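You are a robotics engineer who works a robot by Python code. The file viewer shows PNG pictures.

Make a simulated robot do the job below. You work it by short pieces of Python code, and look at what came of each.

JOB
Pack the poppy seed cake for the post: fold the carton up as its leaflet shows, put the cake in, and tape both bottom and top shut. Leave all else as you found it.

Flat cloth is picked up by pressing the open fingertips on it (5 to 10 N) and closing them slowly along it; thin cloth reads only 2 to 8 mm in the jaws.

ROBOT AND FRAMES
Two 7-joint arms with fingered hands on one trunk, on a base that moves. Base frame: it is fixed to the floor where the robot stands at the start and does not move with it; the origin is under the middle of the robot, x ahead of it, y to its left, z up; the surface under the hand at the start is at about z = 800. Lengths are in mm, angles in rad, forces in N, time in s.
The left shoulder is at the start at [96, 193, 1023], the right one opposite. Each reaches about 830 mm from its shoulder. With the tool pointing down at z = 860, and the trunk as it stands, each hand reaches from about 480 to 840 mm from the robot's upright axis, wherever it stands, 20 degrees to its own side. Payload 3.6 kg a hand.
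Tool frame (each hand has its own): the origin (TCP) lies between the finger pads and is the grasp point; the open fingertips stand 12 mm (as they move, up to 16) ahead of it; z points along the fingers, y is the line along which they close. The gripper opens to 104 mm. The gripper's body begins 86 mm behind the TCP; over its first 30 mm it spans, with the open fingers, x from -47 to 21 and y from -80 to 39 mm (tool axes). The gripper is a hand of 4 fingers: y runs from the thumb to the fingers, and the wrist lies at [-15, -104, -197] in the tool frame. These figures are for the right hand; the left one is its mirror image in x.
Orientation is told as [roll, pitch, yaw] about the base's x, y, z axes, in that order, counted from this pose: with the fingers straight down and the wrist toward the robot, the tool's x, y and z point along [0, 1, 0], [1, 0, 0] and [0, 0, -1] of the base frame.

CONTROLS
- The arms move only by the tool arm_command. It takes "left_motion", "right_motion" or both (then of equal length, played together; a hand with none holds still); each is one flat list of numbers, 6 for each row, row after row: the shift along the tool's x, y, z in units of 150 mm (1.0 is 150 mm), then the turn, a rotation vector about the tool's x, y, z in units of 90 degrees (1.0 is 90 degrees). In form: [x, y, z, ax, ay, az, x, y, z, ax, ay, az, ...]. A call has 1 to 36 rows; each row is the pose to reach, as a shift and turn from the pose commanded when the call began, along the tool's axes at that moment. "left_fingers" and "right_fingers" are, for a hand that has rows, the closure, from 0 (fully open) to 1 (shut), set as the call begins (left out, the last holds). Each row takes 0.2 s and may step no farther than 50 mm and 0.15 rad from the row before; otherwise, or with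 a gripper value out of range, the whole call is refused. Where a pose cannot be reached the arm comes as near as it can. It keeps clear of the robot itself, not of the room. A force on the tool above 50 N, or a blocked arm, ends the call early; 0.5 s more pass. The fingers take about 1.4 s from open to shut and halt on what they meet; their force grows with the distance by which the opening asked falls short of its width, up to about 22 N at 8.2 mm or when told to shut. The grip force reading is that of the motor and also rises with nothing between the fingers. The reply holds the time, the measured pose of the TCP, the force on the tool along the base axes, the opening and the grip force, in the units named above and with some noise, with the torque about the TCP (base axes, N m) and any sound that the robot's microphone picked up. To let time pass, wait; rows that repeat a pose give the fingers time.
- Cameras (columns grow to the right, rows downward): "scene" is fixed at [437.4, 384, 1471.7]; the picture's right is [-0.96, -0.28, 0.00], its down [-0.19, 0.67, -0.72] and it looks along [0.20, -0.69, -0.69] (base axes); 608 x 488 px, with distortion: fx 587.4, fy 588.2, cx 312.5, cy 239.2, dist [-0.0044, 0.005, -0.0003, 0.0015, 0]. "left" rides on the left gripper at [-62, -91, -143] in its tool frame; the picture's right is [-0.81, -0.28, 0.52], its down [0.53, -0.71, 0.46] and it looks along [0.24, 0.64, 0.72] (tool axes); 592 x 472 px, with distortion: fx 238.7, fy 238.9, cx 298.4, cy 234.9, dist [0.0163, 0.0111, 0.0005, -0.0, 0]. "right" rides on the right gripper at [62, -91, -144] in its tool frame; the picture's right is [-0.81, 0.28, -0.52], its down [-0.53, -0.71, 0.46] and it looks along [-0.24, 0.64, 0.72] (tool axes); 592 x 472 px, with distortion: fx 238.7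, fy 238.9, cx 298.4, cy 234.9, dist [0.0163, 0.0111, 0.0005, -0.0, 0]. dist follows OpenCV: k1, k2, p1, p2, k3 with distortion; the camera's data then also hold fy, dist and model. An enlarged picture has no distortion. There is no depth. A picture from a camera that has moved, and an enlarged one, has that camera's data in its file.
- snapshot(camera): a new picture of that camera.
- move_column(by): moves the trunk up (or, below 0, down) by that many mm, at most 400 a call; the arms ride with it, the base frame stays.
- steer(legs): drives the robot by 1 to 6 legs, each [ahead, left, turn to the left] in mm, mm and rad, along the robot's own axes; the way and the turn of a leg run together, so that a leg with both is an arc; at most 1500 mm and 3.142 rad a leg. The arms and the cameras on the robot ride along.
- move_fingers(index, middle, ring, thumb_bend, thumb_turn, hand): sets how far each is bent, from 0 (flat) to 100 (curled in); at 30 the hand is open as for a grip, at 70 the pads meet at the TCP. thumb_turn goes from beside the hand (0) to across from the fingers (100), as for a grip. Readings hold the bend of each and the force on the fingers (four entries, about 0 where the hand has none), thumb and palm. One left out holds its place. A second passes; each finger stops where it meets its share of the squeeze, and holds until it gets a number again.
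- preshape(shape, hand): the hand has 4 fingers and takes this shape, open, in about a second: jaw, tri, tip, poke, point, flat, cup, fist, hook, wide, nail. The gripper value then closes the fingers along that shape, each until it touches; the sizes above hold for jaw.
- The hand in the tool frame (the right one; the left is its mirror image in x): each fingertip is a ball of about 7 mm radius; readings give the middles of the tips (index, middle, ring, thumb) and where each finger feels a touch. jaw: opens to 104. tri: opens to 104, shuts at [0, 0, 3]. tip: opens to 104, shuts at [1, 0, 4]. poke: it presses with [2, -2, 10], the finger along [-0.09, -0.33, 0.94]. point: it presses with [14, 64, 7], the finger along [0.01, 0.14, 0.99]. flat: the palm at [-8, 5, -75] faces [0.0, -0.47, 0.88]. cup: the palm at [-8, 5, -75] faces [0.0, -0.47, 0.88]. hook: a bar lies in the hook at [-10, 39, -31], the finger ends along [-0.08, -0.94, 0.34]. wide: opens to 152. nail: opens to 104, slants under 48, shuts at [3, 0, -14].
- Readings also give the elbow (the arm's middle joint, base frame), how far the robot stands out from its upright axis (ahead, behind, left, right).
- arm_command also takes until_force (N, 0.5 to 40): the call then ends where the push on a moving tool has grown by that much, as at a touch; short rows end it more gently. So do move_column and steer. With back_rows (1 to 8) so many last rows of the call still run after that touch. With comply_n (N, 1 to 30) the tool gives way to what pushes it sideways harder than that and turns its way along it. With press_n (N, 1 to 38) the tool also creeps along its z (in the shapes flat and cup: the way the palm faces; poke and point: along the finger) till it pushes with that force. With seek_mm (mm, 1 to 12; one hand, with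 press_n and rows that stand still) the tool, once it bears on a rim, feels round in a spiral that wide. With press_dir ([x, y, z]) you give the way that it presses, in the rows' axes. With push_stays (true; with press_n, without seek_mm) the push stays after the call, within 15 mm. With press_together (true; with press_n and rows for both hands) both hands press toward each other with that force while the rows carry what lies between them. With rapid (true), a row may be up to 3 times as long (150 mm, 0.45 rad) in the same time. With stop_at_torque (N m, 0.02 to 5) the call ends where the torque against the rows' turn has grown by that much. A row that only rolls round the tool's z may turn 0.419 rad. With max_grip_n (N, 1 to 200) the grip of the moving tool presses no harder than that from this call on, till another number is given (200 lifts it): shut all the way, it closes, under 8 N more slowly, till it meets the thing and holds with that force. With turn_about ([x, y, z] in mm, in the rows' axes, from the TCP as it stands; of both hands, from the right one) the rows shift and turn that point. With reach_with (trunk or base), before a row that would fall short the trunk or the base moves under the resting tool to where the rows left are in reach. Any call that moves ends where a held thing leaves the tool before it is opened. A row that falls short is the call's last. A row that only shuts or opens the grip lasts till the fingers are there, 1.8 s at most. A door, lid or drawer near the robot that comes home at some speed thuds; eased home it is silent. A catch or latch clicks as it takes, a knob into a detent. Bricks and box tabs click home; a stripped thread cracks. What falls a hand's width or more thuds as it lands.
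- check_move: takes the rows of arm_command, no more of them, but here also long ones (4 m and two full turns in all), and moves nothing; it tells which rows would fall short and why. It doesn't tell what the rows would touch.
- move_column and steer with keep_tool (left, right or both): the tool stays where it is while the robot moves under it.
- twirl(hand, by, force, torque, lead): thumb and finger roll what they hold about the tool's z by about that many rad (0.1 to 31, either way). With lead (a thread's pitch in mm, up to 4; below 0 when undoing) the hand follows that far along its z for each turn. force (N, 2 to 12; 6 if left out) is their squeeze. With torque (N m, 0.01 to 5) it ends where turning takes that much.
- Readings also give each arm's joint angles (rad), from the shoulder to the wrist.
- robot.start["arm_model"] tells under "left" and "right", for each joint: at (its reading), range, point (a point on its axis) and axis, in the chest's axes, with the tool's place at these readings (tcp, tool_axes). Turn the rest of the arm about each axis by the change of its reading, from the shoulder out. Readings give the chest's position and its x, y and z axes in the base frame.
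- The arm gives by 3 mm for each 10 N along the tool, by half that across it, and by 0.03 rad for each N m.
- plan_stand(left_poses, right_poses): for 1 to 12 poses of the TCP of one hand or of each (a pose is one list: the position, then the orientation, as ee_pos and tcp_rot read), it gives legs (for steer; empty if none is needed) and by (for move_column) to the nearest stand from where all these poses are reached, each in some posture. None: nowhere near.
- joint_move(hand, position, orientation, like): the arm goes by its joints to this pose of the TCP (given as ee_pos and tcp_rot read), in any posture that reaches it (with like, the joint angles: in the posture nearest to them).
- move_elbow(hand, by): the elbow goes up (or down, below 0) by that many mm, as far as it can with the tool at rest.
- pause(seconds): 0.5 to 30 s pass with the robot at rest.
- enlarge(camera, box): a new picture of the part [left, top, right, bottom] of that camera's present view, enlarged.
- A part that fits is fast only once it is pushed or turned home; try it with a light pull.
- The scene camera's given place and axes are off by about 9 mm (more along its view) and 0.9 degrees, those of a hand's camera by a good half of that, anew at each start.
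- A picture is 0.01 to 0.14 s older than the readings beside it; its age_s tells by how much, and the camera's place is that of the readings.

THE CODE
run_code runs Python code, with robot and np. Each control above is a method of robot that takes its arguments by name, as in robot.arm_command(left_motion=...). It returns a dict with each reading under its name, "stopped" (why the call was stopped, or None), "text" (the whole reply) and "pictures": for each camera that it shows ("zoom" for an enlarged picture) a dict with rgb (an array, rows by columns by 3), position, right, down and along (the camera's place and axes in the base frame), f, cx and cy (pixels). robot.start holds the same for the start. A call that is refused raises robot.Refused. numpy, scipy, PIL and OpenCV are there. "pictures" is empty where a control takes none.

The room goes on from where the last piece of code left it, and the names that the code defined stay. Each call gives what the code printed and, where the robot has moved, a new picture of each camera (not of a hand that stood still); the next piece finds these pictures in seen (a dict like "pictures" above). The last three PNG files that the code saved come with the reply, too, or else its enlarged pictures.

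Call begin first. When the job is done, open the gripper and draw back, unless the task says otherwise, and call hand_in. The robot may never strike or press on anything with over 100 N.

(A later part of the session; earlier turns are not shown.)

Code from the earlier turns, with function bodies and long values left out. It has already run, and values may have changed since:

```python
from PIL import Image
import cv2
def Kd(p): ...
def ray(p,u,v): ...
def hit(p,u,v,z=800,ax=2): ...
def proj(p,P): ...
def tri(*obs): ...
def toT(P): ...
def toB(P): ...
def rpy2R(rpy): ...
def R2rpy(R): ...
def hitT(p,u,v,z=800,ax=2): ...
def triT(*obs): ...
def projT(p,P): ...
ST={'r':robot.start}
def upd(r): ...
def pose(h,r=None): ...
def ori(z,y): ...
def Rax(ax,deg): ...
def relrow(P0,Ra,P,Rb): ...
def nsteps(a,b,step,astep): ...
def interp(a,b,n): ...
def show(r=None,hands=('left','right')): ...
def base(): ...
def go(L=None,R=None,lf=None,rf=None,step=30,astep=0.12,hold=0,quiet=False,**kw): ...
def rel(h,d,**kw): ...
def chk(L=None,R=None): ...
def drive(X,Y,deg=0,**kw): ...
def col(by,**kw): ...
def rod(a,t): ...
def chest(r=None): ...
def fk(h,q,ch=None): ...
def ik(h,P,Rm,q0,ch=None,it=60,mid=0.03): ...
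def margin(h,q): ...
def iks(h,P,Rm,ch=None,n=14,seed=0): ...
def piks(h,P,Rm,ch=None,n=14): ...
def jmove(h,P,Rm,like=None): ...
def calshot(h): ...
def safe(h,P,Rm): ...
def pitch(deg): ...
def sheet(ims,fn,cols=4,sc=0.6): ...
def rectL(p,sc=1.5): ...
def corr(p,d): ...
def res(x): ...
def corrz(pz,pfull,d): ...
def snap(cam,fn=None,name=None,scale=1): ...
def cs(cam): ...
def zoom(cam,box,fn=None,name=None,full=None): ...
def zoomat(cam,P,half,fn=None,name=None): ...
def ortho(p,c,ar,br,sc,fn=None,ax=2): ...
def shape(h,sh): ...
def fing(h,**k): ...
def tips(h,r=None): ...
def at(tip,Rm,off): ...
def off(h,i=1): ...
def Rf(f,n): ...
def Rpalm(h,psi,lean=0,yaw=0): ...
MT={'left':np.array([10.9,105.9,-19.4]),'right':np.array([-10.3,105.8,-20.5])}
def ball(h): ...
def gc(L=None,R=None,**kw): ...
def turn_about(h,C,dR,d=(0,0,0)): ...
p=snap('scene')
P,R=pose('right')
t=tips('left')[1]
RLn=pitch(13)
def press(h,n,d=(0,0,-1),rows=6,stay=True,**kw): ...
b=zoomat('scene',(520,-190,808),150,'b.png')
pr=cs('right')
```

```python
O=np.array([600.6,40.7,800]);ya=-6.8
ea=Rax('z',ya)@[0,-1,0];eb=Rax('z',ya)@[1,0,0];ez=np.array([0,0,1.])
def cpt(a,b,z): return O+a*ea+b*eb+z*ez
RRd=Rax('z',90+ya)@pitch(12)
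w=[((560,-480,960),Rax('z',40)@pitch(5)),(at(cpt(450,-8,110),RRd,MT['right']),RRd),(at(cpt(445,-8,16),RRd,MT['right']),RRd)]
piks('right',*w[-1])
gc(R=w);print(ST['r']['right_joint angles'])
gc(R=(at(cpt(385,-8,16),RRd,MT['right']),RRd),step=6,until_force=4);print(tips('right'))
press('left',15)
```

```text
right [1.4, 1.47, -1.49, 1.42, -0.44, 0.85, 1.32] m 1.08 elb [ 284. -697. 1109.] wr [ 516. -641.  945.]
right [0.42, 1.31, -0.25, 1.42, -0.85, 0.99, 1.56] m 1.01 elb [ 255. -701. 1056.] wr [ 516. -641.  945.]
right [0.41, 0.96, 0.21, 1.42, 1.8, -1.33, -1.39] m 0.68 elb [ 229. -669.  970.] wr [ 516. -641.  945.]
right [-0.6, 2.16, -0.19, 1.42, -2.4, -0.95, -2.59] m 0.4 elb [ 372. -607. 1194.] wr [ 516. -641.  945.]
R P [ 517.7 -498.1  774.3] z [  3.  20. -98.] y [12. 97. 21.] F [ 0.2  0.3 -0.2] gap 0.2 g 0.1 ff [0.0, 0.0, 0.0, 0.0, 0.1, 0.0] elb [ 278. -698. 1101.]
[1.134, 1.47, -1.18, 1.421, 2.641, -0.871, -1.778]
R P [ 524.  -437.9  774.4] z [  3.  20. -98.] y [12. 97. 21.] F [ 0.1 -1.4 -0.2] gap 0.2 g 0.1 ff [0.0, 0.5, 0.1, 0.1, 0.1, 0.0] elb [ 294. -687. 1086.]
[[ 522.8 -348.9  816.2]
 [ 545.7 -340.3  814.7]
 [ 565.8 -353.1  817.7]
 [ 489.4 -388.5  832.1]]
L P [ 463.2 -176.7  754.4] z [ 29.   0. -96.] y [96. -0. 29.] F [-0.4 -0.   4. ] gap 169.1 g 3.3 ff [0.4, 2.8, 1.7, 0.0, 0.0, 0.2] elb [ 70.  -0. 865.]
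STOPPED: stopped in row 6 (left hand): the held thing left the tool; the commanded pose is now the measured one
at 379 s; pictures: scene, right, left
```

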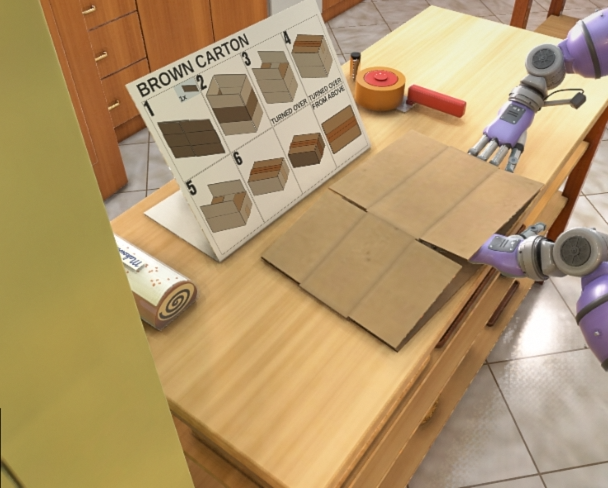

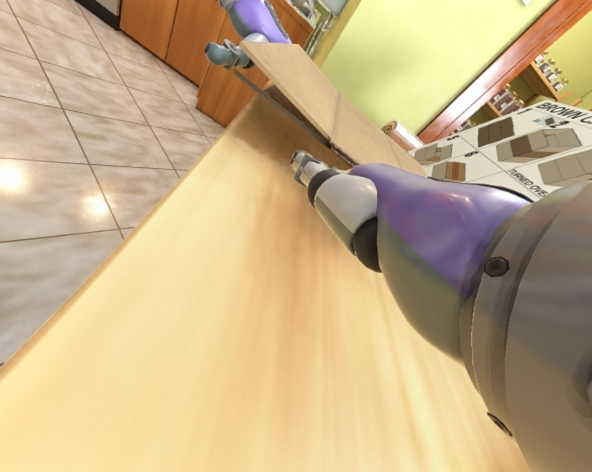

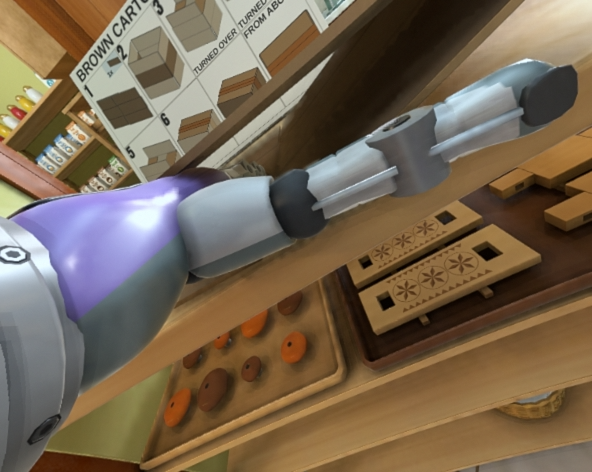

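```python
r=rel('left',(0,0,-9),step=1.5,hold=3)
def door(al,rad=138,b=-8):
    a=np.radians(al);return cpt(247+rad*np.cos(a)+7*np.sin(a),b,1+rad*np.sin(a)-7*np.cos(a))
for al in (16,22,28,34,40):
    r=gc(R=(at(door(al),RRd,MT['right']),RRd),step=4,hold=3,until_force=10,quiet=True)
    print(al,'R',toT(r['right_force']),tips('right')[1],'L',toT(r['left_force']),tips('left')[1],r['stopped'])
    if r['stopped']:break
b=zoomat('scene',(520,-190,838),150,'b.png')
```

```text
L P [ 463.2 -178.5  750.3] z [ 31.   0. -95.] y [95. -0. 31.] F [-2.5  1.9 11.4] gap 169.8 g 5.3 ff [2.3, 4.3, 3.6, 0.0, 0.0, 0.0] elb [ 68.  -1. 860.]
  off target left 5.2 mm 0.9 deg
16 R [-1.   0.3 -1.3] [ 547.8 -336.5  831.3] L [-0.7  0.1 10.2] [ 560.9 -167.4  808.2] None
22 R [ 0.6 -0.2 -2. ] [ 549.7 -331.1  845.9] L [-1.8  1.5 10. ] [ 560.7 -167.5  808.3] None
28 R [-0.4 -0.5 -1.1] [ 549.3 -325.9  866.7] L [-0.4  1.1 10.1] [ 560.5 -167.   808.6] None
34 R [ 0.6 -1.8 -0.9] [ 548.2 -320.   873.3] L [-0.9  0.7 11.1] [ 560.5 -167.   808.6] None
40 R [-0.8 -1.  -3.3] [ 551.  -311.8  882.3] L [-1.6  1.  12.3] [ 560.4 -167.2  809. ] None
at 391 s; pictures: scene, right, left, b.png
```

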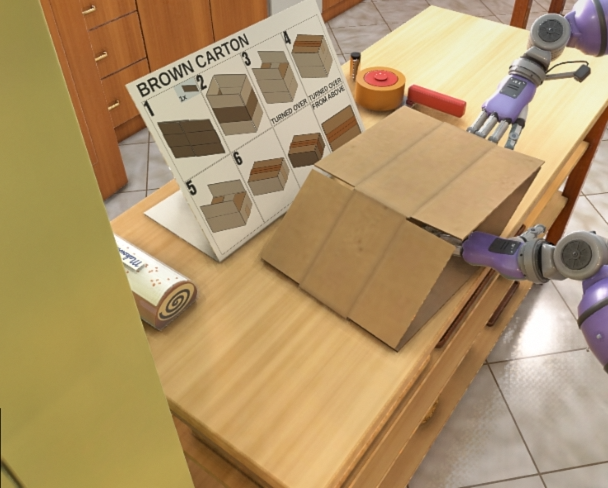

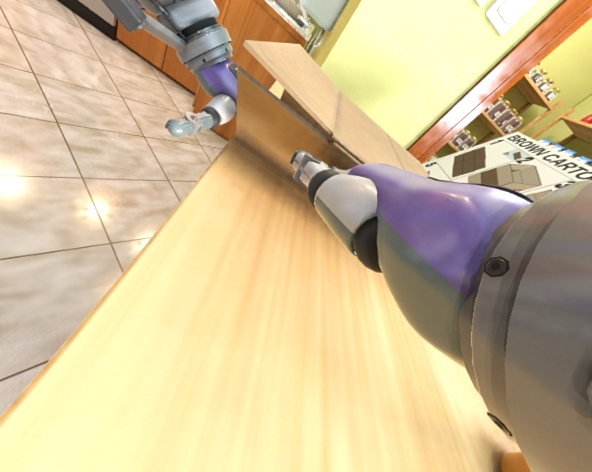

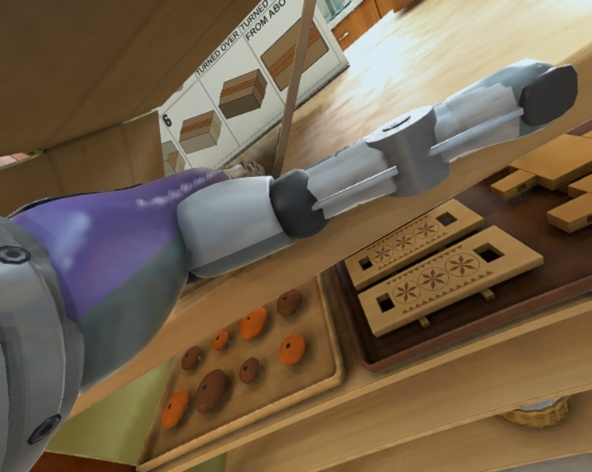

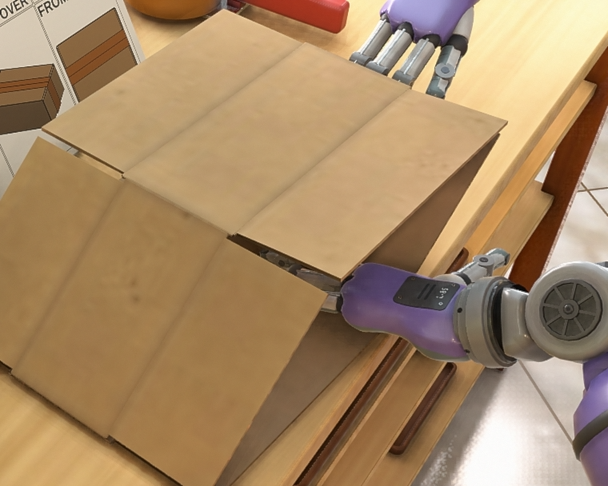

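```python
t=tips('left')[1];P,R=pose('left')
C=t.copy()
dR=Rax('z',-30)@Rax('y',8)
r=gc(L=turn_about('left',C,dR,(0,0,2)),step=6,astep=0.04,hold=2,until_force=10);print(tips('left')[:3].ravel())
for al in (48,56,64,72):
    r=gc(R=(at(door(al),RRd,MT['right']),RRd),step=4,hold=3,until_force=10,quiet=True)
    print(al,'R',toT(r['right_force']),tips('right')[1],'L',toT(r['left_force']),tips('left')[1],r['stopped'])
    if r['stopped']:break
print(r['right_joint angles'])
b=zoomat('scene',(540,-150,868),160,'b.png')
```

```text
L P [ 468.2 -125.1  766.5] z [ 14. -10. -98.] y [ 86. -49.  17.] F [1.  0.2 8.6] gap 168.8 g 4.0 ff [1.6, 4.9, 1.9, 0.0, 0.0, 0.1] elb [105.  99. 939.]
[ 543.  -180.3  810.   564.7 -166.6  809.7  566.3 -142.5  809.6]
48 R [ 2.1 -2.2 -0.3] [ 552.8 -301.5  900.3] L [2.1 0.1 8.4] [ 564.7 -166.5  809.7] None
56 R [-0.6 -0.9 -2.5] [ 552.9 -284.   909.1] L [ 0.9 -0.4  7.3] [ 564.6 -166.6  809.8] None
64 R [-1.1 -1.5 -1.6] [ 557.4 -269.2  925.9] L [1.1 1.1 8.6] [ 562.8 -166.4  809.4] None
72 R [ 0.  -2.1  0.5] [ 558.6 -252.   929.3] L [ 0.8 -0.1 10.4] [ 562.8 -166.1  809.5] None
[1.463, 1.354, -1.108, 1.74, 2.103, -0.829, -0.979]
at 403 s; pictures: scene, right, left, b.png
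```

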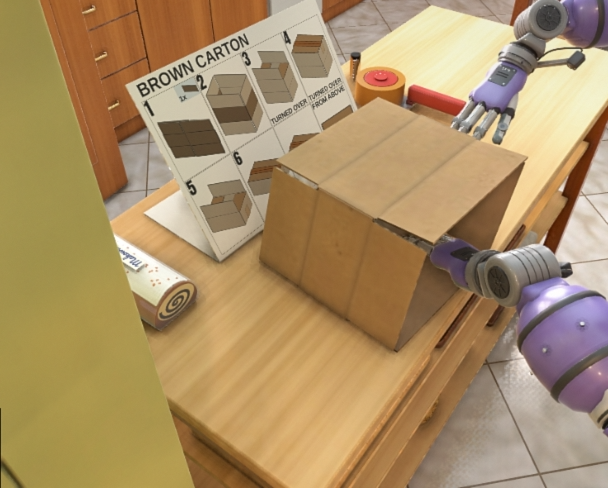

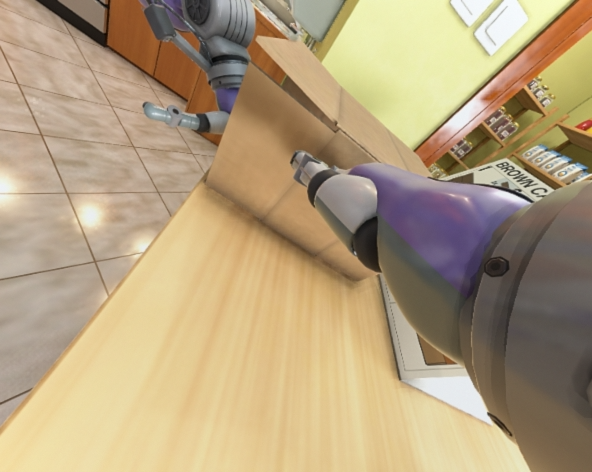

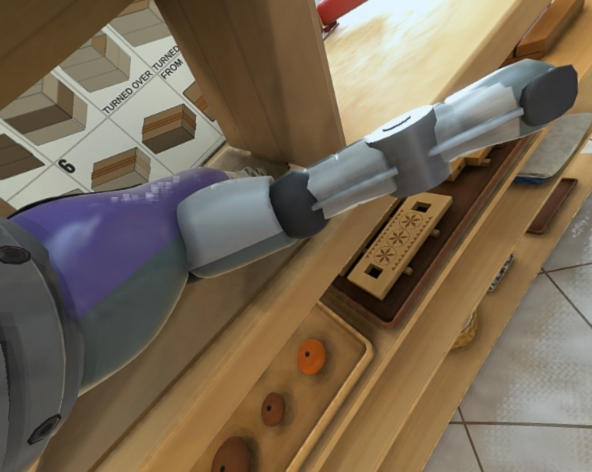

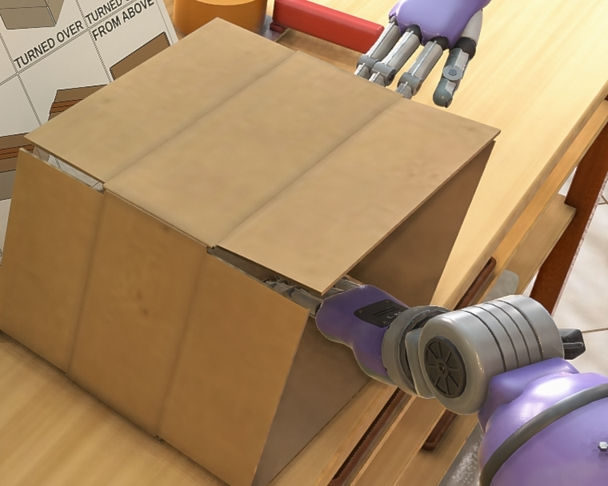

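```python
for al in (82,92,102,112):
    r=gc(R=(at(door(al),RRd,MT['right']),RRd),step=5,hold=3,until_force=10,quiet=True)
    print(al,'R',toT(r['right_force']),tips('right')[1],'L',toT(r['left_force']),tips('left')[1],r['stopped'])
    if r['stopped']:break
a=snap('scene','a.png')
r=gc(R=[(at(door(al),RRd,MT['right']),RRd) for al in (100,90,80,70,62)],step=6,hold=3);
def boxpts(al):
    a=np.radians(al);v=171*np.array([np.cos(a),np.sin(a)]);return [(0,0),(247,0),(247+v[0],v[1]),(v[0],v[1])]
def overlay(p,polys,fn,sc=2,col=(255,0,0)):
    im=cv2.resize(p['rgb'],None,fx=sc,fy=sc,interpolation=cv2.INTER_CUBIC)
    for pl in polys:
        pl=np.array(pl,float);q=np.concatenate([np.linspace(pl[i],pl[i+1],8) for i in range(len(pl)-1)])
        uv=((projT(p,q)+0.5)*sc-0.5);cv2.polylines(im,[np.round(uv*16).astype(np.int32)],False,col,1,cv2.LINE_AA,4)
    if fn:Image.fromarray(im).save(fn)
    return im
def tube(al):
    q=boxpts(al);return [[cpt(a,b,z+1.5) for a,z in q+q[:1]] for b in (-136,-50,50,136)]+[[cpt(a,-136,z+1.5),cpt(a,136,z+1.5)] for a,z in q]
overlay(snap('scene'),tube(85),'b.png');
```

```text
82 R [-1.3 -1.4  0. ] [ 559.4 -228.5  936.8] L [ 0.5 -0.2  8.9] [ 562.8 -165.9  808.8] None
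92 R [ 0.1 -0.9  0.8] [ 564.  -206.9  938.2] L [ 1.4 -0.3  8.9] [ 562.6 -166.3  808.8] None
102 R [-0.1 -0.1  0.8] [ 564.6 -181.4  933.3] L [ 2.2 -0.   7.7] [ 563.6 -167.3  808.3] None
112 R [ 0.4 -1.3  0.6] [ 566.2 -160.2  929.4] L [ 1.1 -0.3  7.4] [ 563.5 -167.4  808.3] None
R P [ 534.8 -368.2  878.7] z [  3.  20. -98.] y [12. 97. 20.] F [-0.2  0.6  1.1] gap 0.2 g 0.1 ff [0.0, 0.1, 0.0, 0.1, 0.1, 0.1] elb [ 304. -683. 1102.]
at 418 s; pictures: scene, right, a.png, b.png
```

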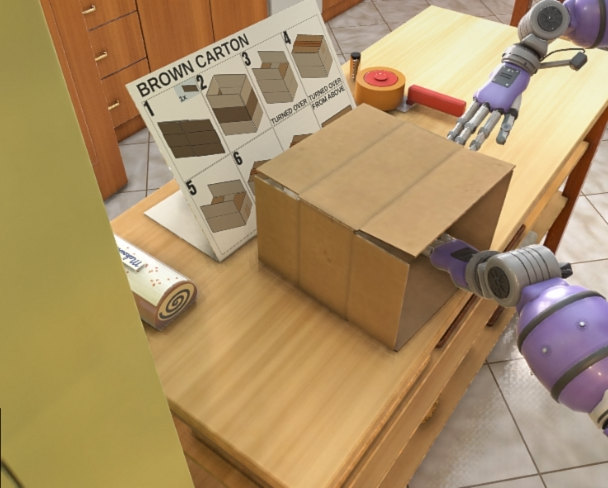

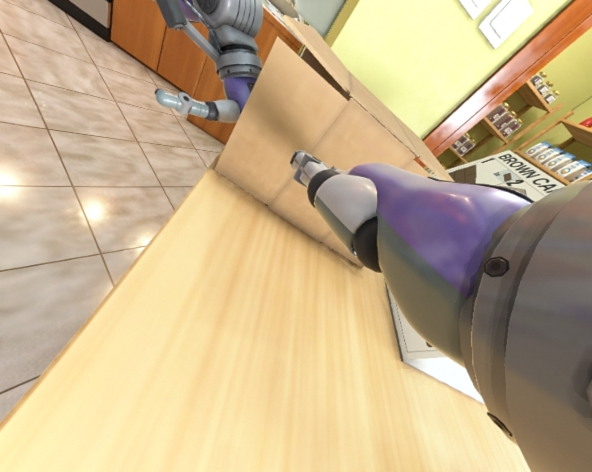

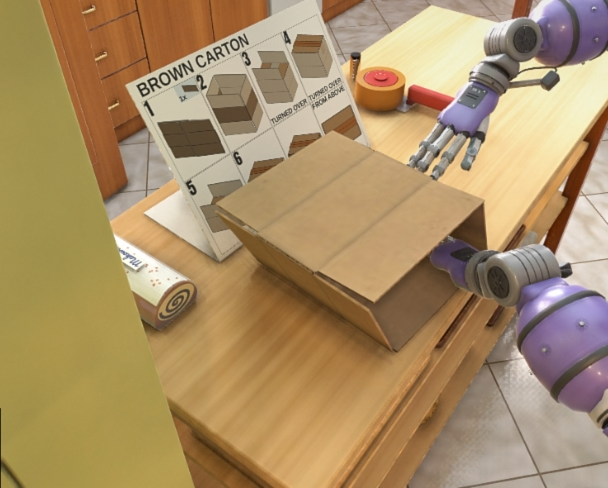

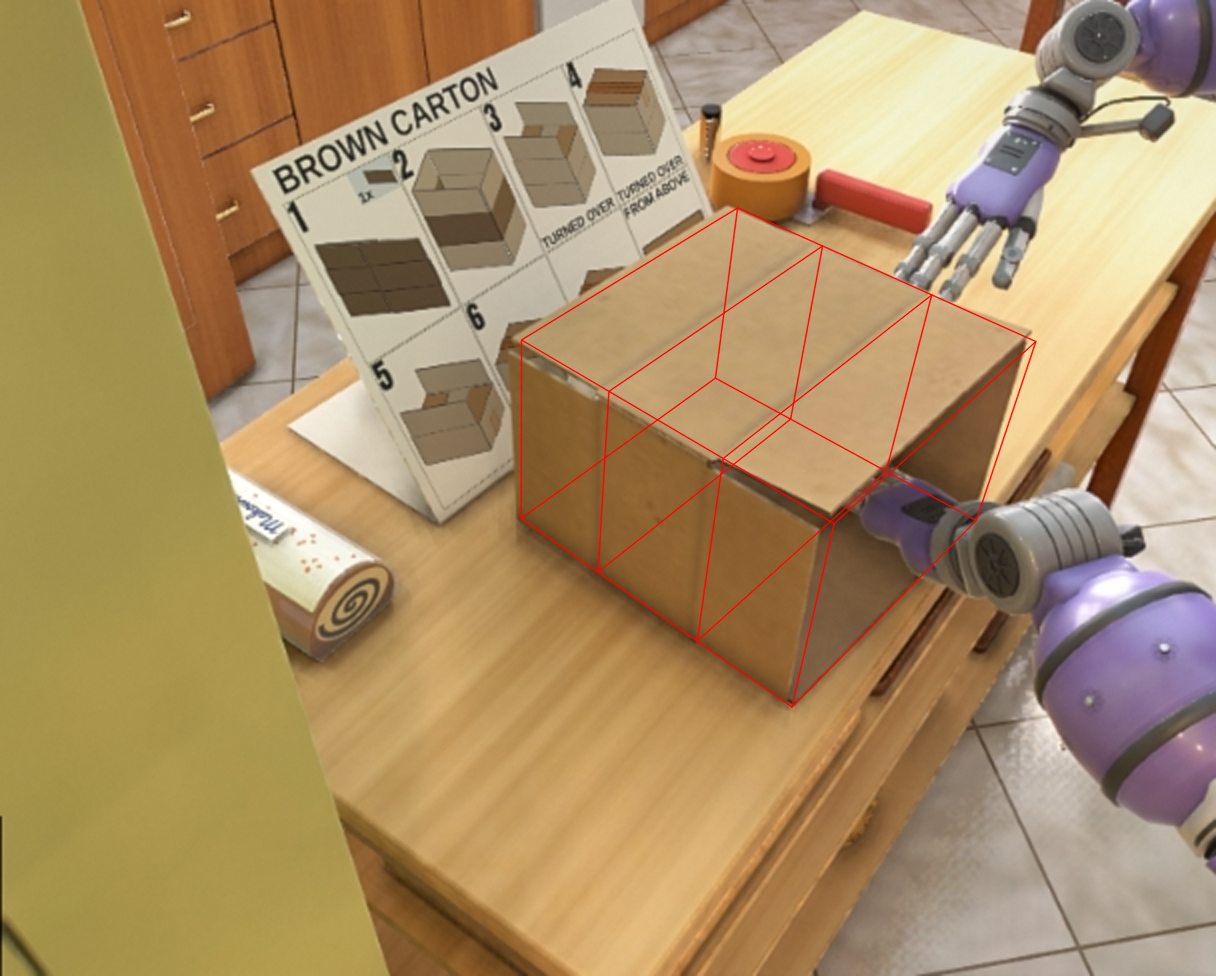

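```python
r=gc(R=[(at(door(al),RRd,MT['right']),RRd) for al in (75,88,98,108,116.5)],step=6,hold=4,until_force=8)
r=gc(R=[(at(door(al),RRd,MT['right']),RRd) for al in (105,95,85,72)],step=6,hold=2,quiet=True)
P,R=pose('left')
r=gc(L=[(P+[0,0,22],None),(P+[-10,30,35],None)],step=6,hold=1)
overlay(snap('scene'),tube(90),'b.png');
```

```text
R P [ 548.4 -247.2  886.4] z [  2.  21. -98.] y [11. 97. 21.] F [-0.  -0.9  0.6] gap 0.2 g 0.1 ff [0.0, 0.6, 0.1, 0.0, 0.0, 0.1] elb [ 364. -612. 1077.]
L P [455.  -94.9 796.3] z [ 11.  -9. -99.] y [ 86. -49.  14.] F [-0.3 -0.2  0.5] gap 168.9 g 0.0 ff [0.0, 0.0, 0.1, 0.0, 0.0, 0.1] elb [ 93. 120. 953.]
  off target left 5.0 mm 1.6 deg
at 432 s; pictures: scene, right, left, b.png
```

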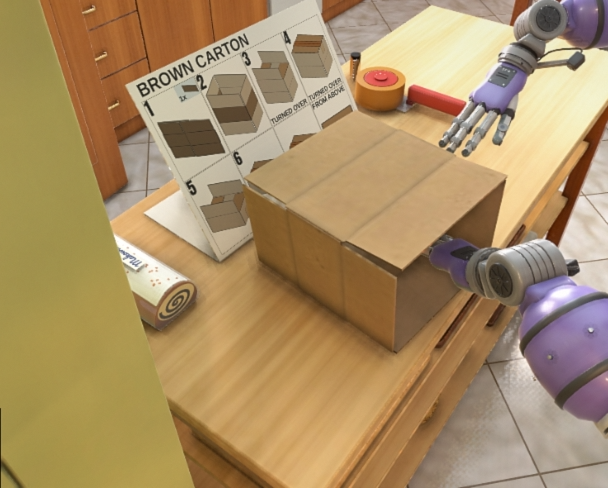

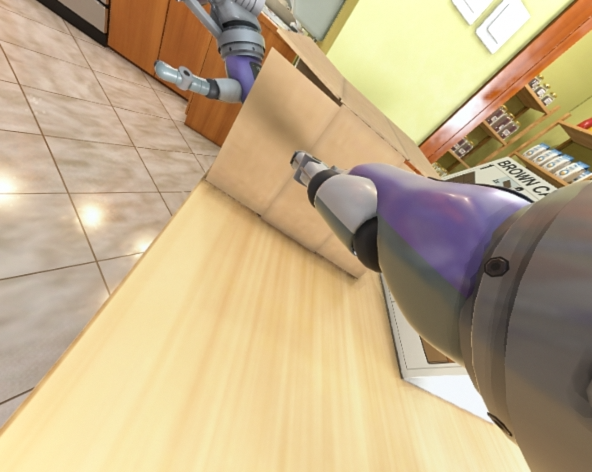

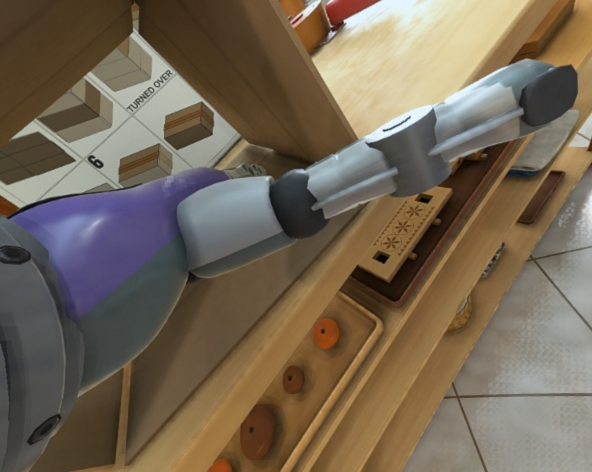

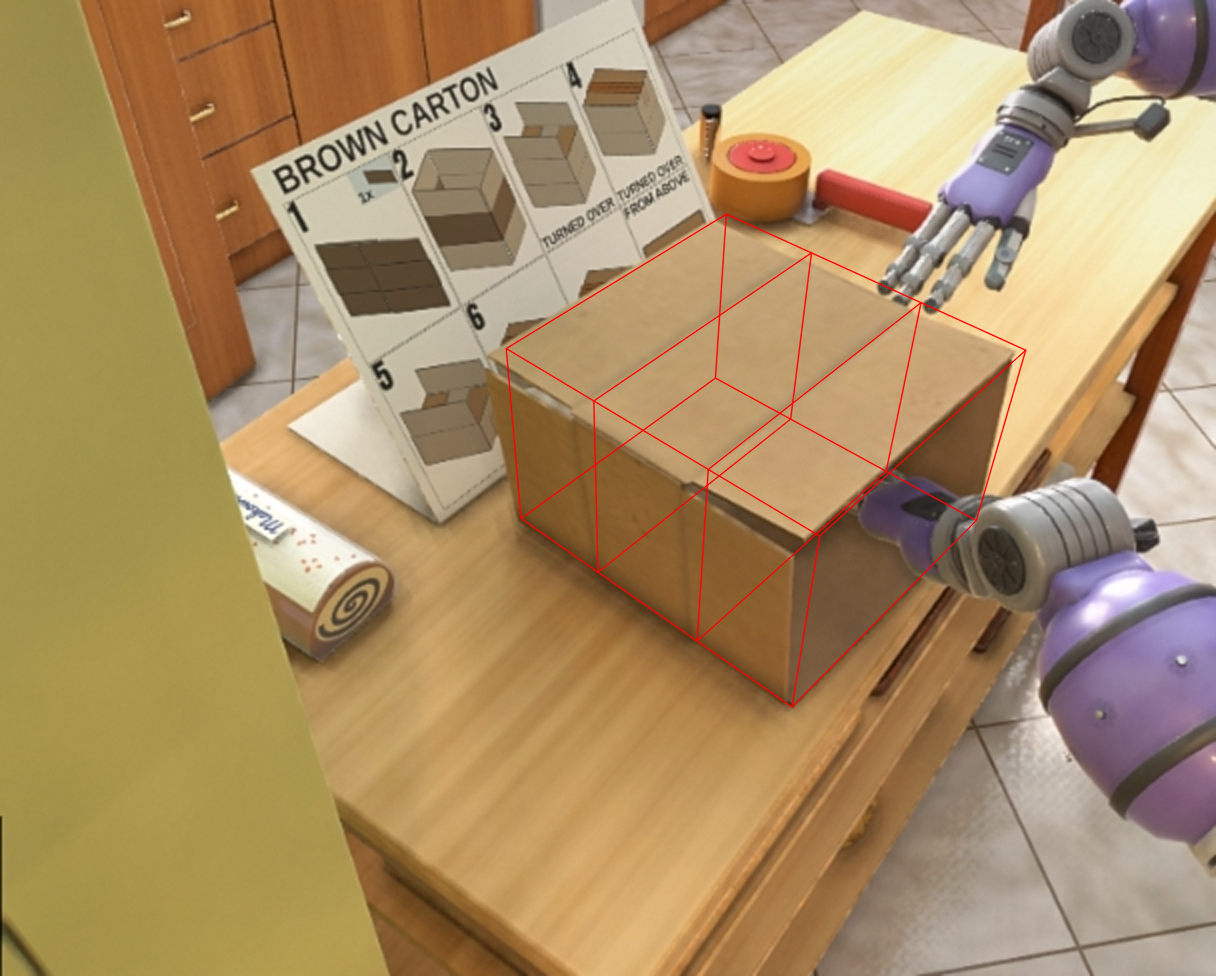

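```python
P,R=pose('right');gc(R=(P+[-30,-50,40],None),quiet=True)
r=upd(robot.steer(legs=[[float(v) for v in (Rax('z',-24.2)@np.array([-150,25,0]))[:2]]+[0.0]]));base();show();print(tips('left'))
shape('left','flat')
P,R=pose('left')
gc(L=[(P+[10,60,30],None),(P+[60,170,110],Rax('z',-10)@pitch(10))]);print(tips('left'))
```

```text
base T [-179.1 -268.5] heading rel 23.8 chest [-130.  -240.9 1154.9] trunk [-378.0, 158.0] out [618.0, 265.0, 399.0, 583.0]
L P [305.2 -70.  795.7] z [ 11.  -9. -99.] y [ 86. -49.  14.] F [-0.8  0.1  0.2] gap 168.9 g 0.0 ff [0.0, 0.0, 0.0, 0.0, 0.0, 0.0] elb [-54. 146. 954.]
R P [ 352.6 -378.4  926.8] z [  3.  20. -98.] y [12. 97. 21.] F [ 0.1 -0.5 -0.9] gap 0.2 g 0.0 ff [0.0, 0.1, 0.1, 0.0, 0.1, 0.1] elb [ 113. -685. 1141.]
[[ 380.5 -126.3  835.9]
 [ 398.3 -111.1  829.6]
 [ 401.3  -87.5  831.7]
 [ 202.1 -131.9  880.3]]
L P [366.1  98.9 907.4] z [ 17.  -3. -99.] y [ 97. -17.  17.] F [-0.3  0.9  0.2] gap 0.0 g 0.0 ff [0.0, 0.1, 0.0, 0.0, 0.0, 0.0] elb [ -42.  186. 1022.]
[[453.5  71.2 948.7]
 [467.3  91.8 944.7]
 [462.4 113.5 947.6]
 [406.1  49.5 963.5]]
at 438 s; pictures: scene, right, left
```

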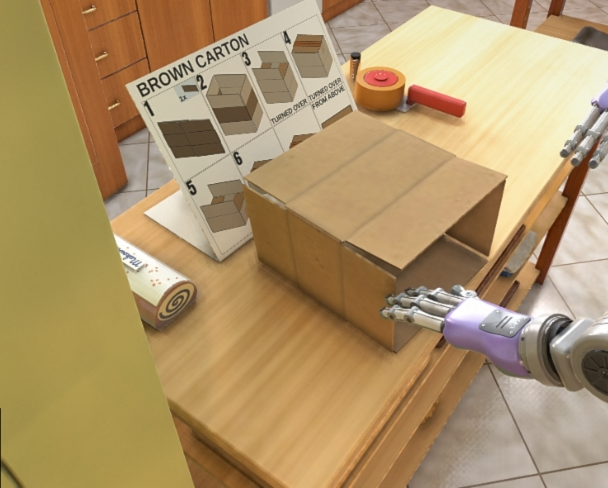

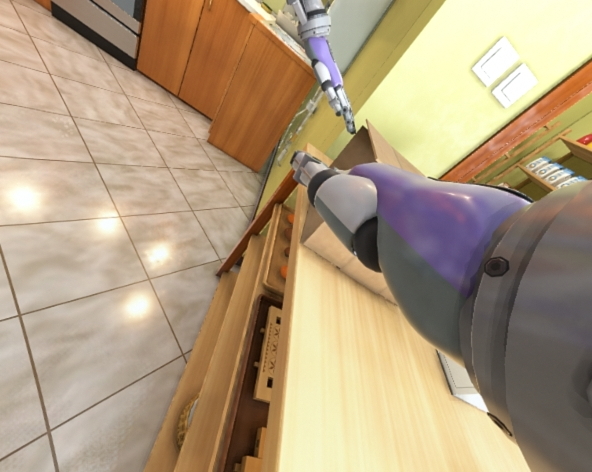

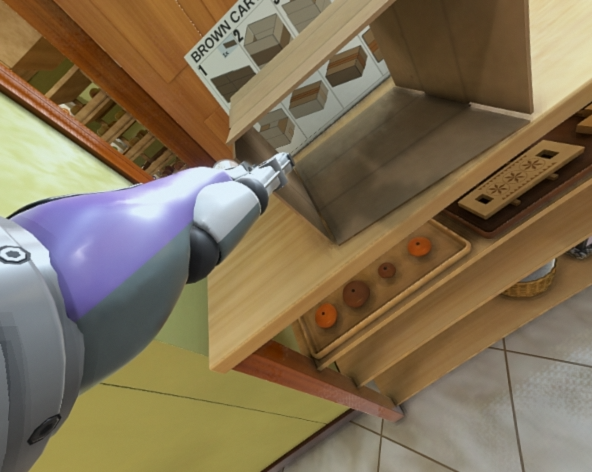

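```python
def obox(c,half,Rm=np.eye(3)): return (np.array(c,float),np.array(half,float),Rm)
def abox(x,y,z): return obox([np.mean(x),np.mean(y),np.mean(z)],[np.ptp(x)/2,np.ptp(y)/2,np.ptp(z)/2])
Rlf=Rax('z',-4.3)@Rax('y',30.5)
WORLD={'table':abox((430,1030),(-1000,290),(0,800)),'wall':abox((535,2000),(360,2000),(0,2500)),
 'leaflet':obox(np.array([770.5,-141.5,800])+Rlf@[2,0,152],(3,208,152),Rlf),'cake':abox((755,935),(150,222),(800,860)),
 'gunroll':abox((780,958),(-595,-463),(800,860)),'gunhandle':abox((655,780),(-562,-536),(800,846))}
WORLD['carton']=obox((586.7,-76,887),(138,132,89),Rax('z',-6.8))
def bdist(B,pts):
    c,hf,Rm=B;q=np.abs((pts-c)@Rm)-hf
    return np.linalg.norm(np.maximum(q,0),axis=1)+np.minimum(q.max(1),0)
def handsph(h,ft=None):
    sg=1 if h=='right' else -1;ft=np.array(ST['r'][h+'_fingertips'] if ft is None else ft,float)*[sg,1,1];S=[]
    for i,x in enumerate((8,-11,-30)):
        m=np.array([x,22,-65.]);t=ft[i];d=t-m;L=np.linalg.norm(d);n=np.array([0,d[2],-d[1]])/L;bulge=np.sqrt(max(0,(88 if i!=1 else 94)**2-L**2))/2.3
        for u in np.linspace(0,1,7):S.append([*(m+d*u+n*bulge*np.sin(np.pi*u)),7.5 if u>0.8 else 10])
    for u in np.linspace(0,1,4):
        for x in (8,-11,-31):S.append([x,15-60*u,-70-42*u,15+3*u])
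    tb=np.array([12,-35,-100.])
    for u in np.linspace(0,1,8):S.append([*(tb+(ft[3]-tb)*u),18-10*u])
    S+=[[-15,-52,-128,32],[-15,-71,-153,36],[-15,-104,-197,62],[62,-91,-144,22],[30,-85,-155,15]]
    S=np.array(S);S[:,0]*=sg;return S
def armsph(h,P,Rm,q=None,ft=None,ch=None):
    S=handsph(h,ft);C=P+S[:,:3]@Rm.T;rad=S[:,3]
    if q is not None:
        pts=fk(h,q,ch)[2];w,e,sh=pts[5],pts[3],pts[1]
        C=np.vstack([C,w+(e-w)*0.3,w+(e-w)*0.45,w+(e-w)*0.7,e,(e+sh)/2]);rad=np.r_[rad,66,72,50,62,50]
    return C,rad
HELD={}
def clearance(L=None,R=None,skip=(),lim=40,ch=None,start=None):
    W={}
    for h,w in (('left',L),('right',R)):
        o=[(start or {}).get(h) or pose(h)]
        for P,Rm in ([] if w is None else [w] if isinstance(w,tuple) else w):o.append((o[-1][0] if P is None else np.array(P,float),o[-1][1] if Rm is None else Rm))
        W[h]=o
    m=max(len(o) for o in W.values())
    for o in W.values():
        while len(o)<m:o.append(o[-1])
    q={h:np.array(ST['r'][h+'_joint angles']) for h in W};best={}
    for i in range(m-1):
        n=max(nsteps(W[h][i],W[h][i+1],25,0.2) for h in W);pp={h:interp(W[h][i],W[h][i+1],n) for h in W}
        for k in range(n):
            SS={}
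            for h in W:
                P,Rm=pp[h][k];q[h],e,_=ik(h,P,Rm,q[h],ch,it=16,mid=0.01);C,rad=armsph(h,P,Rm,q[h],ch=ch)
                if h in HELD:C=np.vstack([C,P+HELD[h][:,:3]@Rm.T]);rad=np.r_[rad,HELD[h][:,3]]
                SS[h]=(C,rad)
                for nm,B in WORLD.items():
                    if nm in skip:continue
                    d=bdist(B,C)-rad;j=int(d.argmin())
                    if d[j]<best.get((h,nm),(1e9,))[0]:best[(h,nm)]=(round(float(d[j])),i+1,part(j))
            D=np.linalg.norm(SS['left'][0][:,None]-SS['right'][0][None],axis=2)-SS['left'][1][:,None]-SS['right'][1][None];j=np.unravel_index(D.argmin(),D.shape)
            if D.min()<best.get(('both','arms'),(1e9,))[0]:best[('both','arms')]=(round(float(D.min())),i+1,part(j[0])+'/'+part(j[1]))
    out={k:v for k,v in best.items() if v[0]<lim};print('clear:',out or 'all > %d'%lim);return out
def part(j): return 'finger' if j<21 else 'palm' if j<33 else 'thumb' if j<41 else 'wrist' if j<44 else 'camera' if j<46 else 'forearm' if j<49 else 'elbow' if j<51 else 'held'
def gs(L=None,R=None,skip=(),mind=5,**kw):
    o=clearance(L,R,skip)
    if any(v[0]<mind for v in o.values()):raise RuntimeError('too close')
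    return gc(L=L,R=R,**kw)
gs(L=((400,130,980),Rax('z',15)@pitch(10)),R=((420,-350,1000),Rax('z',40)@pitch(10)))
drive(-150,-60,-4,keep_tool='both');show();print(ST['r']['left_joint angles'],ST['r']['right_joint angles'])
```

```text
clear: {('left', 'carton'): (7, 1, 'finger')}
L P [399.2 132.9 978.8] z [ 17.   4. -98.] y [95. 26. 17.] F [-1.   0.6 -0.4] gap 0.0 g 0.1 ff [0.0, 0.0, 0.0, 0.1, 0.0, 0.0] elb [  -2.  171. 1052.]
R P [ 420.1 -349.7 1000.4] z [ 13.  12. -98.] y [75. 63. 18.] F [ 0.8 -0.   0. ] gap 0.2 g 0.1 ff [0.1, 0.1, 0.0, 0.0, 0.0, 0.1] elb [ 140. -667. 1132.]
base T [-154.6  -56. ] heading rel -3.7 chest [ -96.1  -58.6 1154. ] trunk [-377.0, 159.0] out [690.0, 265.0, 495.0, 523.0]
L P [399.8 133.9 979.7] z [ 17.   5. -98.] y [95. 25. 18.] F [-0.8 -0.2 -1.3] gap 0.0 g 0.0 ff [0.0, 0.0, 0.1, 0.1, 0.1, 0.1] elb [ 139.  347. 1038.]
R P [ 421.5 -348.3  998.7] z [ 13.  12. -98.] y [75. 64. 18.] F [ 0.3 -0.2  0.4] gap 0.2 g 0.1 ff [0.1, 0.1, 0.0, 0.0, 0.0, 0.1] elb [  58. -521. 1088.]
[1.492, 0.881, -0.81, 2.18, 0.567, -1.77, 1.173] [1.662, 1.038, -0.853, 1.585, 1.623, -1.129, -0.349]
at 449 s; pictures: scene, right, left
```

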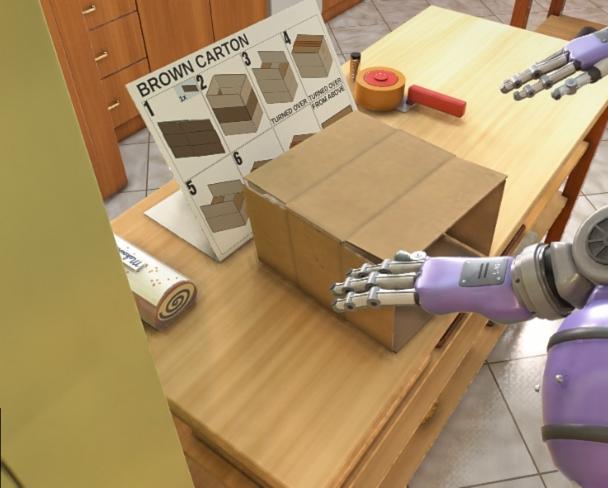

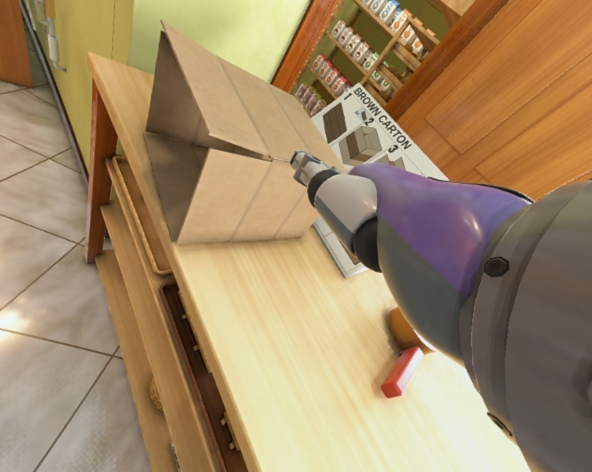

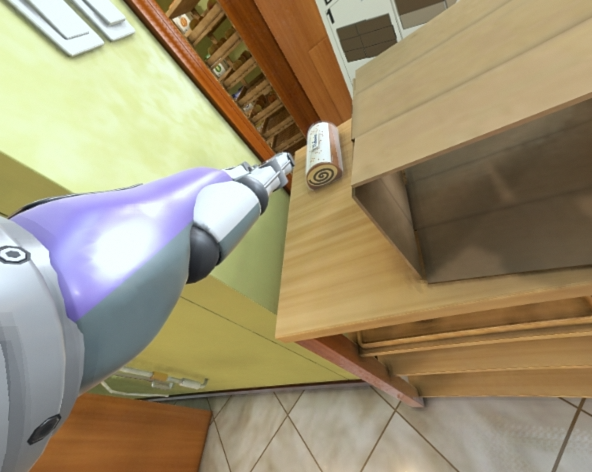

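```python
gs(L=((400,190,1000),Rax('z',15)@pitch(10)),R=((400,-370,1020),Rax('z',10)@pitch(10)),quiet=True)
drive(-40,-45,-5);show()
PADO={h:MT[h]+np.array([0,-0.47,0.883])*5.5-np.array([0,0.883,0.47])*7 for h in MT}
def Rsq(h,psi,lean=8,yaw=0):
    sg=1 if h=='right' else -1
    return Rax('z',yaw)@Rax('y',-psi)@Rax('x',sg*lean)@Rf([0,0,-1],[0,sg,0])
def sq(C,half,psi,yaw,lean=8):
    e=Rax('z',yaw)@[0,1,0];o={}
    for h,sg in (('left',1),('right',-1)):
        Rm=Rsq(h,psi,lean,yaw);o[h]=(at(np.array(C,float)+sg*half*e,Rm,PADO[h]),Rm)
    return o
def LR(lst): return dict(L=[o['left'] for o in lst],R=[o['right'] for o in lst])
C0=cpt(117.5,0,87);print(C0)
pre=[sq(C0+[-60,0,90],215,30,ya),sq(C0+[0,0,20],165,0,ya),sq(C0,145,0,ya)]
path=[sq(C0,120,0,ya),sq(C0+[0,0,100],120,0,ya),sq((590,-100,990),120,45,-3),sq((595,-130,990),120,90,0),sq((595,-130,938),120,90,0),sq((595,-130,938),150,90,0)]
clearance(**LR(pre));clearance(**LR(pre+path),skip=('carton',))
c=chk(**LR(pre+path))
```

```text
clear: all > 40
base T [-37.2 -43.7] heading rel -4.8 chest [  21.1  -49.9 1153.9] trunk [-377.0, 159.0] out [685.0, 265.0, 529.0, 546.0]
L P [521.3 188.3 998.4] z [ 17.   4. -98.] y [96. 24. 17.] F [0.3 0.6 0.6] gap 0.0 g 0.0 ff [0.0, 0.0, 0.0, 0.0, 0.1, 0.0] elb [ 227.  384. 1060.]
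R P [ 510.1 -371.8 1021.4] z [ 17.   3. -98.] y [97. 15. 18.] F [-0.5 -0.3 -0.4] gap 0.2 g 0.0 ff [0.0, 0.1, 0.0, 0.1, 0.0, 0.0] elb [ 129. -535. 1102.]
[586.7 -76.  887. ]
clear: {('left', 'carton'): (10, 3, 'finger'), ('right', 'carton'): (6, 3, 'finger')}
clear: all > 40
every row is in reach
left fingertips at the last pose, as now bent (base frame): [[564.0, -180.0, 962.0], [574.0, -186.0, 939.0], [565.0, -181.0, 918.0], [525.0, -158.0, 991.0]]
right fingertips at the last pose, as now bent (base frame): [[457.0, -468.0, 961.0], [466.0, -474.0, 939.0], [458.0, -467.0, 917.0], [411.0, -462.0, 989.0]]
at 452 s; pictures: scene, right, left
```

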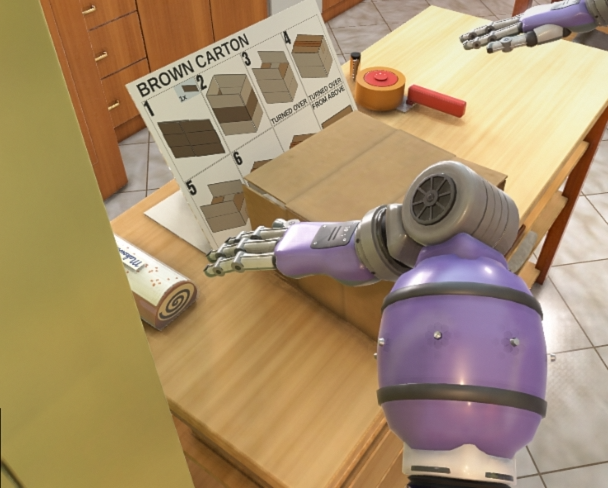

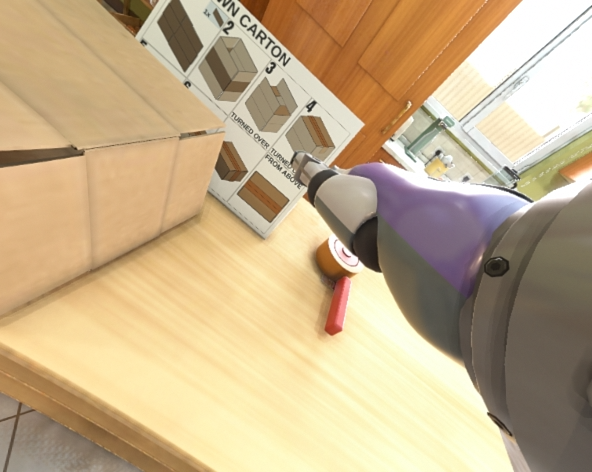

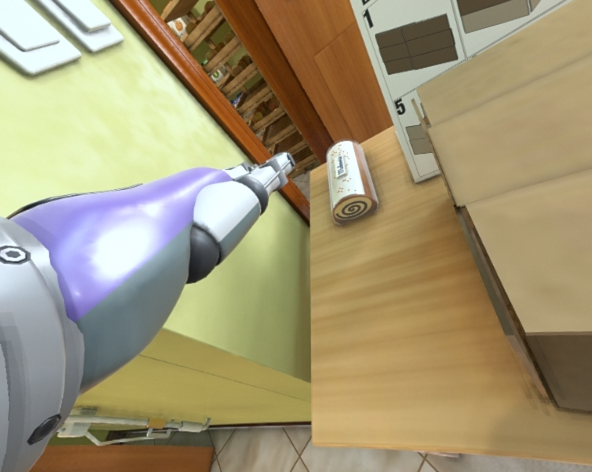

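```python
gc(**LR(pre));print(ST['r']['left_joint angles'],ST['r']['right_joint angles'])
for hf in (128,122,118):
    o=sq(C0,hf,0,ya)
    if hf==128:r=go(L=o['left'],R=o['right'],step=3,hold=2)
    else:
        d=(prev-hf)*(-ea);r=go(L=(pose('left')[0]-d,None),R=(pose('right')[0]+d,None),step=1.5,hold=2)
    prev=hf
print(tips('left').ravel(),tips('right').ravel())
zoomat('scene',C0,190,'a.png');
```

```text
L P [607.3  17.3 973. ] z [-11. -93. -35.] y [  4.  34. -94.] F [-0.8 -1.1 -0.6] gap 0.0 g 0.1 ff [0.1, 0.0, 0.1, 0.0, 0.0, 0.1] elb [ 341.  227. 1053.]
R P [ 586.6 -169.9  971.4] z [ 11.  93. -34.] y [ -4. -34. -94.] F [ 0.2 -0.6  0.1] gap 0.2 g 0.1 ff [0.0, 0.0, 0.0, 0.0, 0.0, 0.1] elb [ 283. -398. 1066.]
[1.698, 0.422, -0.595, 0.981, 1.347, -1.787, 1.927] [1.765, 0.503, -0.923, 1.14, 1.587, -1.56, 2.149]
L P [608.1   1.4 972.7] z [-11. -93. -35.] y [  4.  35. -94.] F [-0.   2.3  0.4] gap 0.0 g 0.0 ff [0.7, 0.5, 1.3, 0.0, 0.0, 0.0] elb [ 343.  220. 1053.]
R P [ 585.1 -153.3  973.6] z [ 11.  93. -35.] y [ -4. -35. -94.] F [-0.5 -2.1  0.1] gap 0.2 g 0.0 ff [1.4, 0.9, 0.0, 0.0, 0.0, 0.1] elb [ 288. -392. 1068.]
L P [608.9  -2.  970.9] z [-11. -93. -36.] y [  4.  36. -93.] F [1.6 6.4 1.4] gap 0.0 g 0.1 ff [1.3, 3.4, 2.5, 0.1, 0.0, 0.0] elb [ 345.  217. 1053.]
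R P [ 586.3 -151.4  971.5] z [ 11.  92. -37.] y [ -5. -36. -93.] F [-1.2 -8.3 -0.8] gap 0.2 g 0.0 ff [2.4, 3.9, 1.5, 0.1, 0.1, 0.0] elb [ 290. -389. 1070.]
  off target right 4.6 mm 1.0 deg
L P [607.2  -3.6 971.9] z [-11. -92. -37.] y [  4.  37. -93.] F [ 1.1 11.7 -1.4] gap 95.9 g 0.0 ff [2.3, 3.2, 5.8, 0.0, 0.0, 0.1] elb [ 345.  217. 1051.]
R P [ 585.6 -150.1  972. ] z [ 11.  92. -38.] y [ -5. -38. -93.] F [ -1.5 -11.4   0.7] gap 0.2 g 0.1 ff [1.7, 6.5, 3.7, 0.0, 0.0, 0.0] elb [ 293. -384. 1072.]
[625.4  53.2 892.6 603.   55.6 881.5 582.1  57.2 890.2 656.   56.  936.3] [ 590.2 -213.1  891.9  567.1 -209.6  880.5  544.5 -206.9  890.3  617.5 -219.4  938. ]
at 462 s; pictures: scene, right, left, a.png
```

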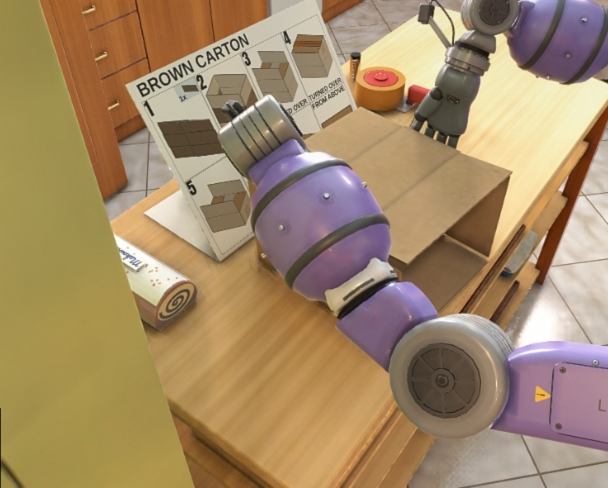

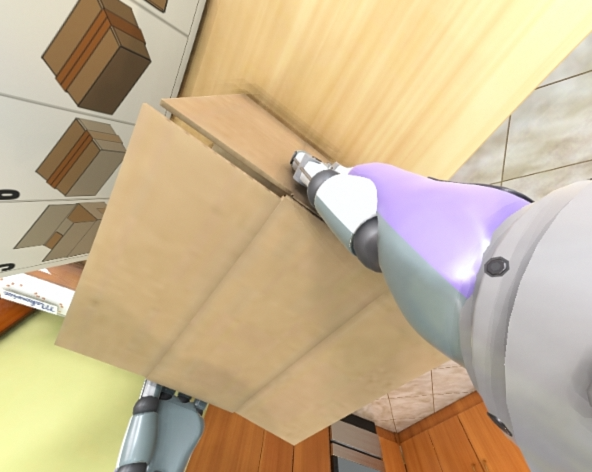

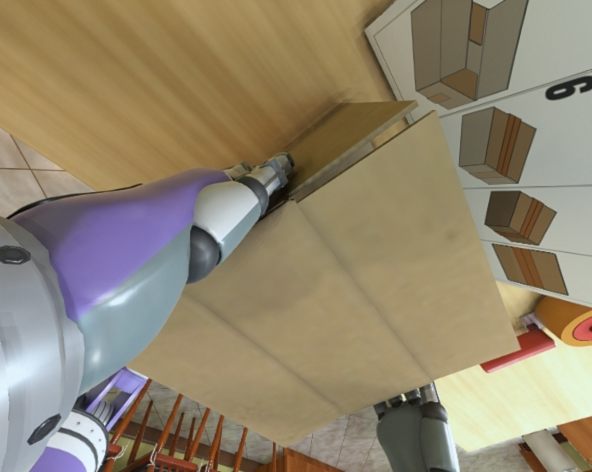

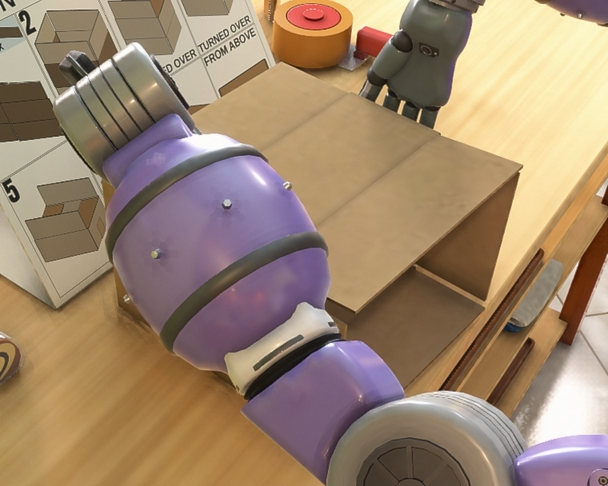

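```python
def go2(start,lst,step=20,astep=0.07,hold=1,quiet=False,**kw):
    """rows from nominal (commanded) start poses; lst: dicts hand->pose"""
    hs=list(start);path={h:[] for h in hs};prev=start
    for o in lst:
        n=max(nsteps(prev[h],o[h],step,astep) for h in hs)
        for h in hs:path[h]+=interp(prev[h],o[h],n)
        prev=o
    for h in hs:path[h]+=[path[h][-1]]*hold
    N=len(path[hs[0]]);st=dict(start)
    for k in range(0,N,36):
        a=dict(kw)
        for h in hs:
            a[h+'_motion']=[float(x) for p in path[h][k:k+36] for x in relrow(*st[h],*p)];st[h]=path[h][min(k+36,N)-1]
        r=upd(robot.arm_command(**a))
        if r['stopped']:break
    if not quiet or r['stopped']:show(r,hs)
    return r
s0=sq(C0,118,0,ya);s1=sq(C0+[0,0,100],119.5,0,ya)
go2(s0,[sq(C0+[0,0,10],119.5,0,ya),s1],step=10)
s2=sq((590,-100,990),119.5,30,-4)
go2(s1,[sq((588,-85,988),119.5,10,-6),sq((589,-92,989),119.5,20,-5),s2],step=12,astep=0.05);
```

```text
L P [ 607.8   -2.4 1070.9] z [-11. -92. -37.] y [  4.  37. -93.] F [ 2.1 12.2 -0.9] gap 95.9 g 0.0 ff [2.3, 7.4, 1.3, 0.0, 0.1, 0.1] elb [ 356.  210. 1118.]
R P [ 586.2 -151.7 1071.6] z [ 11.  92. -37.] y [ -4. -37. -93.] F [ -1.5 -11.2  -0.2] gap 96.0 g 0.1 ff [1.3, 7.6, 2.3, 0.0, 0.1, 0.0] elb [ 305. -376. 1125.]
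L P [ 564.9  -22.2 1069. ] z [ 12. -94. -33.] y [ 49.  34. -80.] F [ 0.4 12.  -1.3] gap 0.1 g 0.0 ff [2.0, 7.8, 2.0, 0.0, 0.0, 0.0] elb [ 310.  288. 1036.]
R P [ 549.4 -172.4 1069.7] z [ 25.  91. -32.] y [ 44. -40. -80.] F [ -0.4 -11.7  -0.1] gap 96.0 g 0.0 ff [2.9, 7.4, 1.5, 0.0, 0.1, 0.0] elb [ 239. -462. 1076.]
at 469 s; pictures: scene, right, left
```

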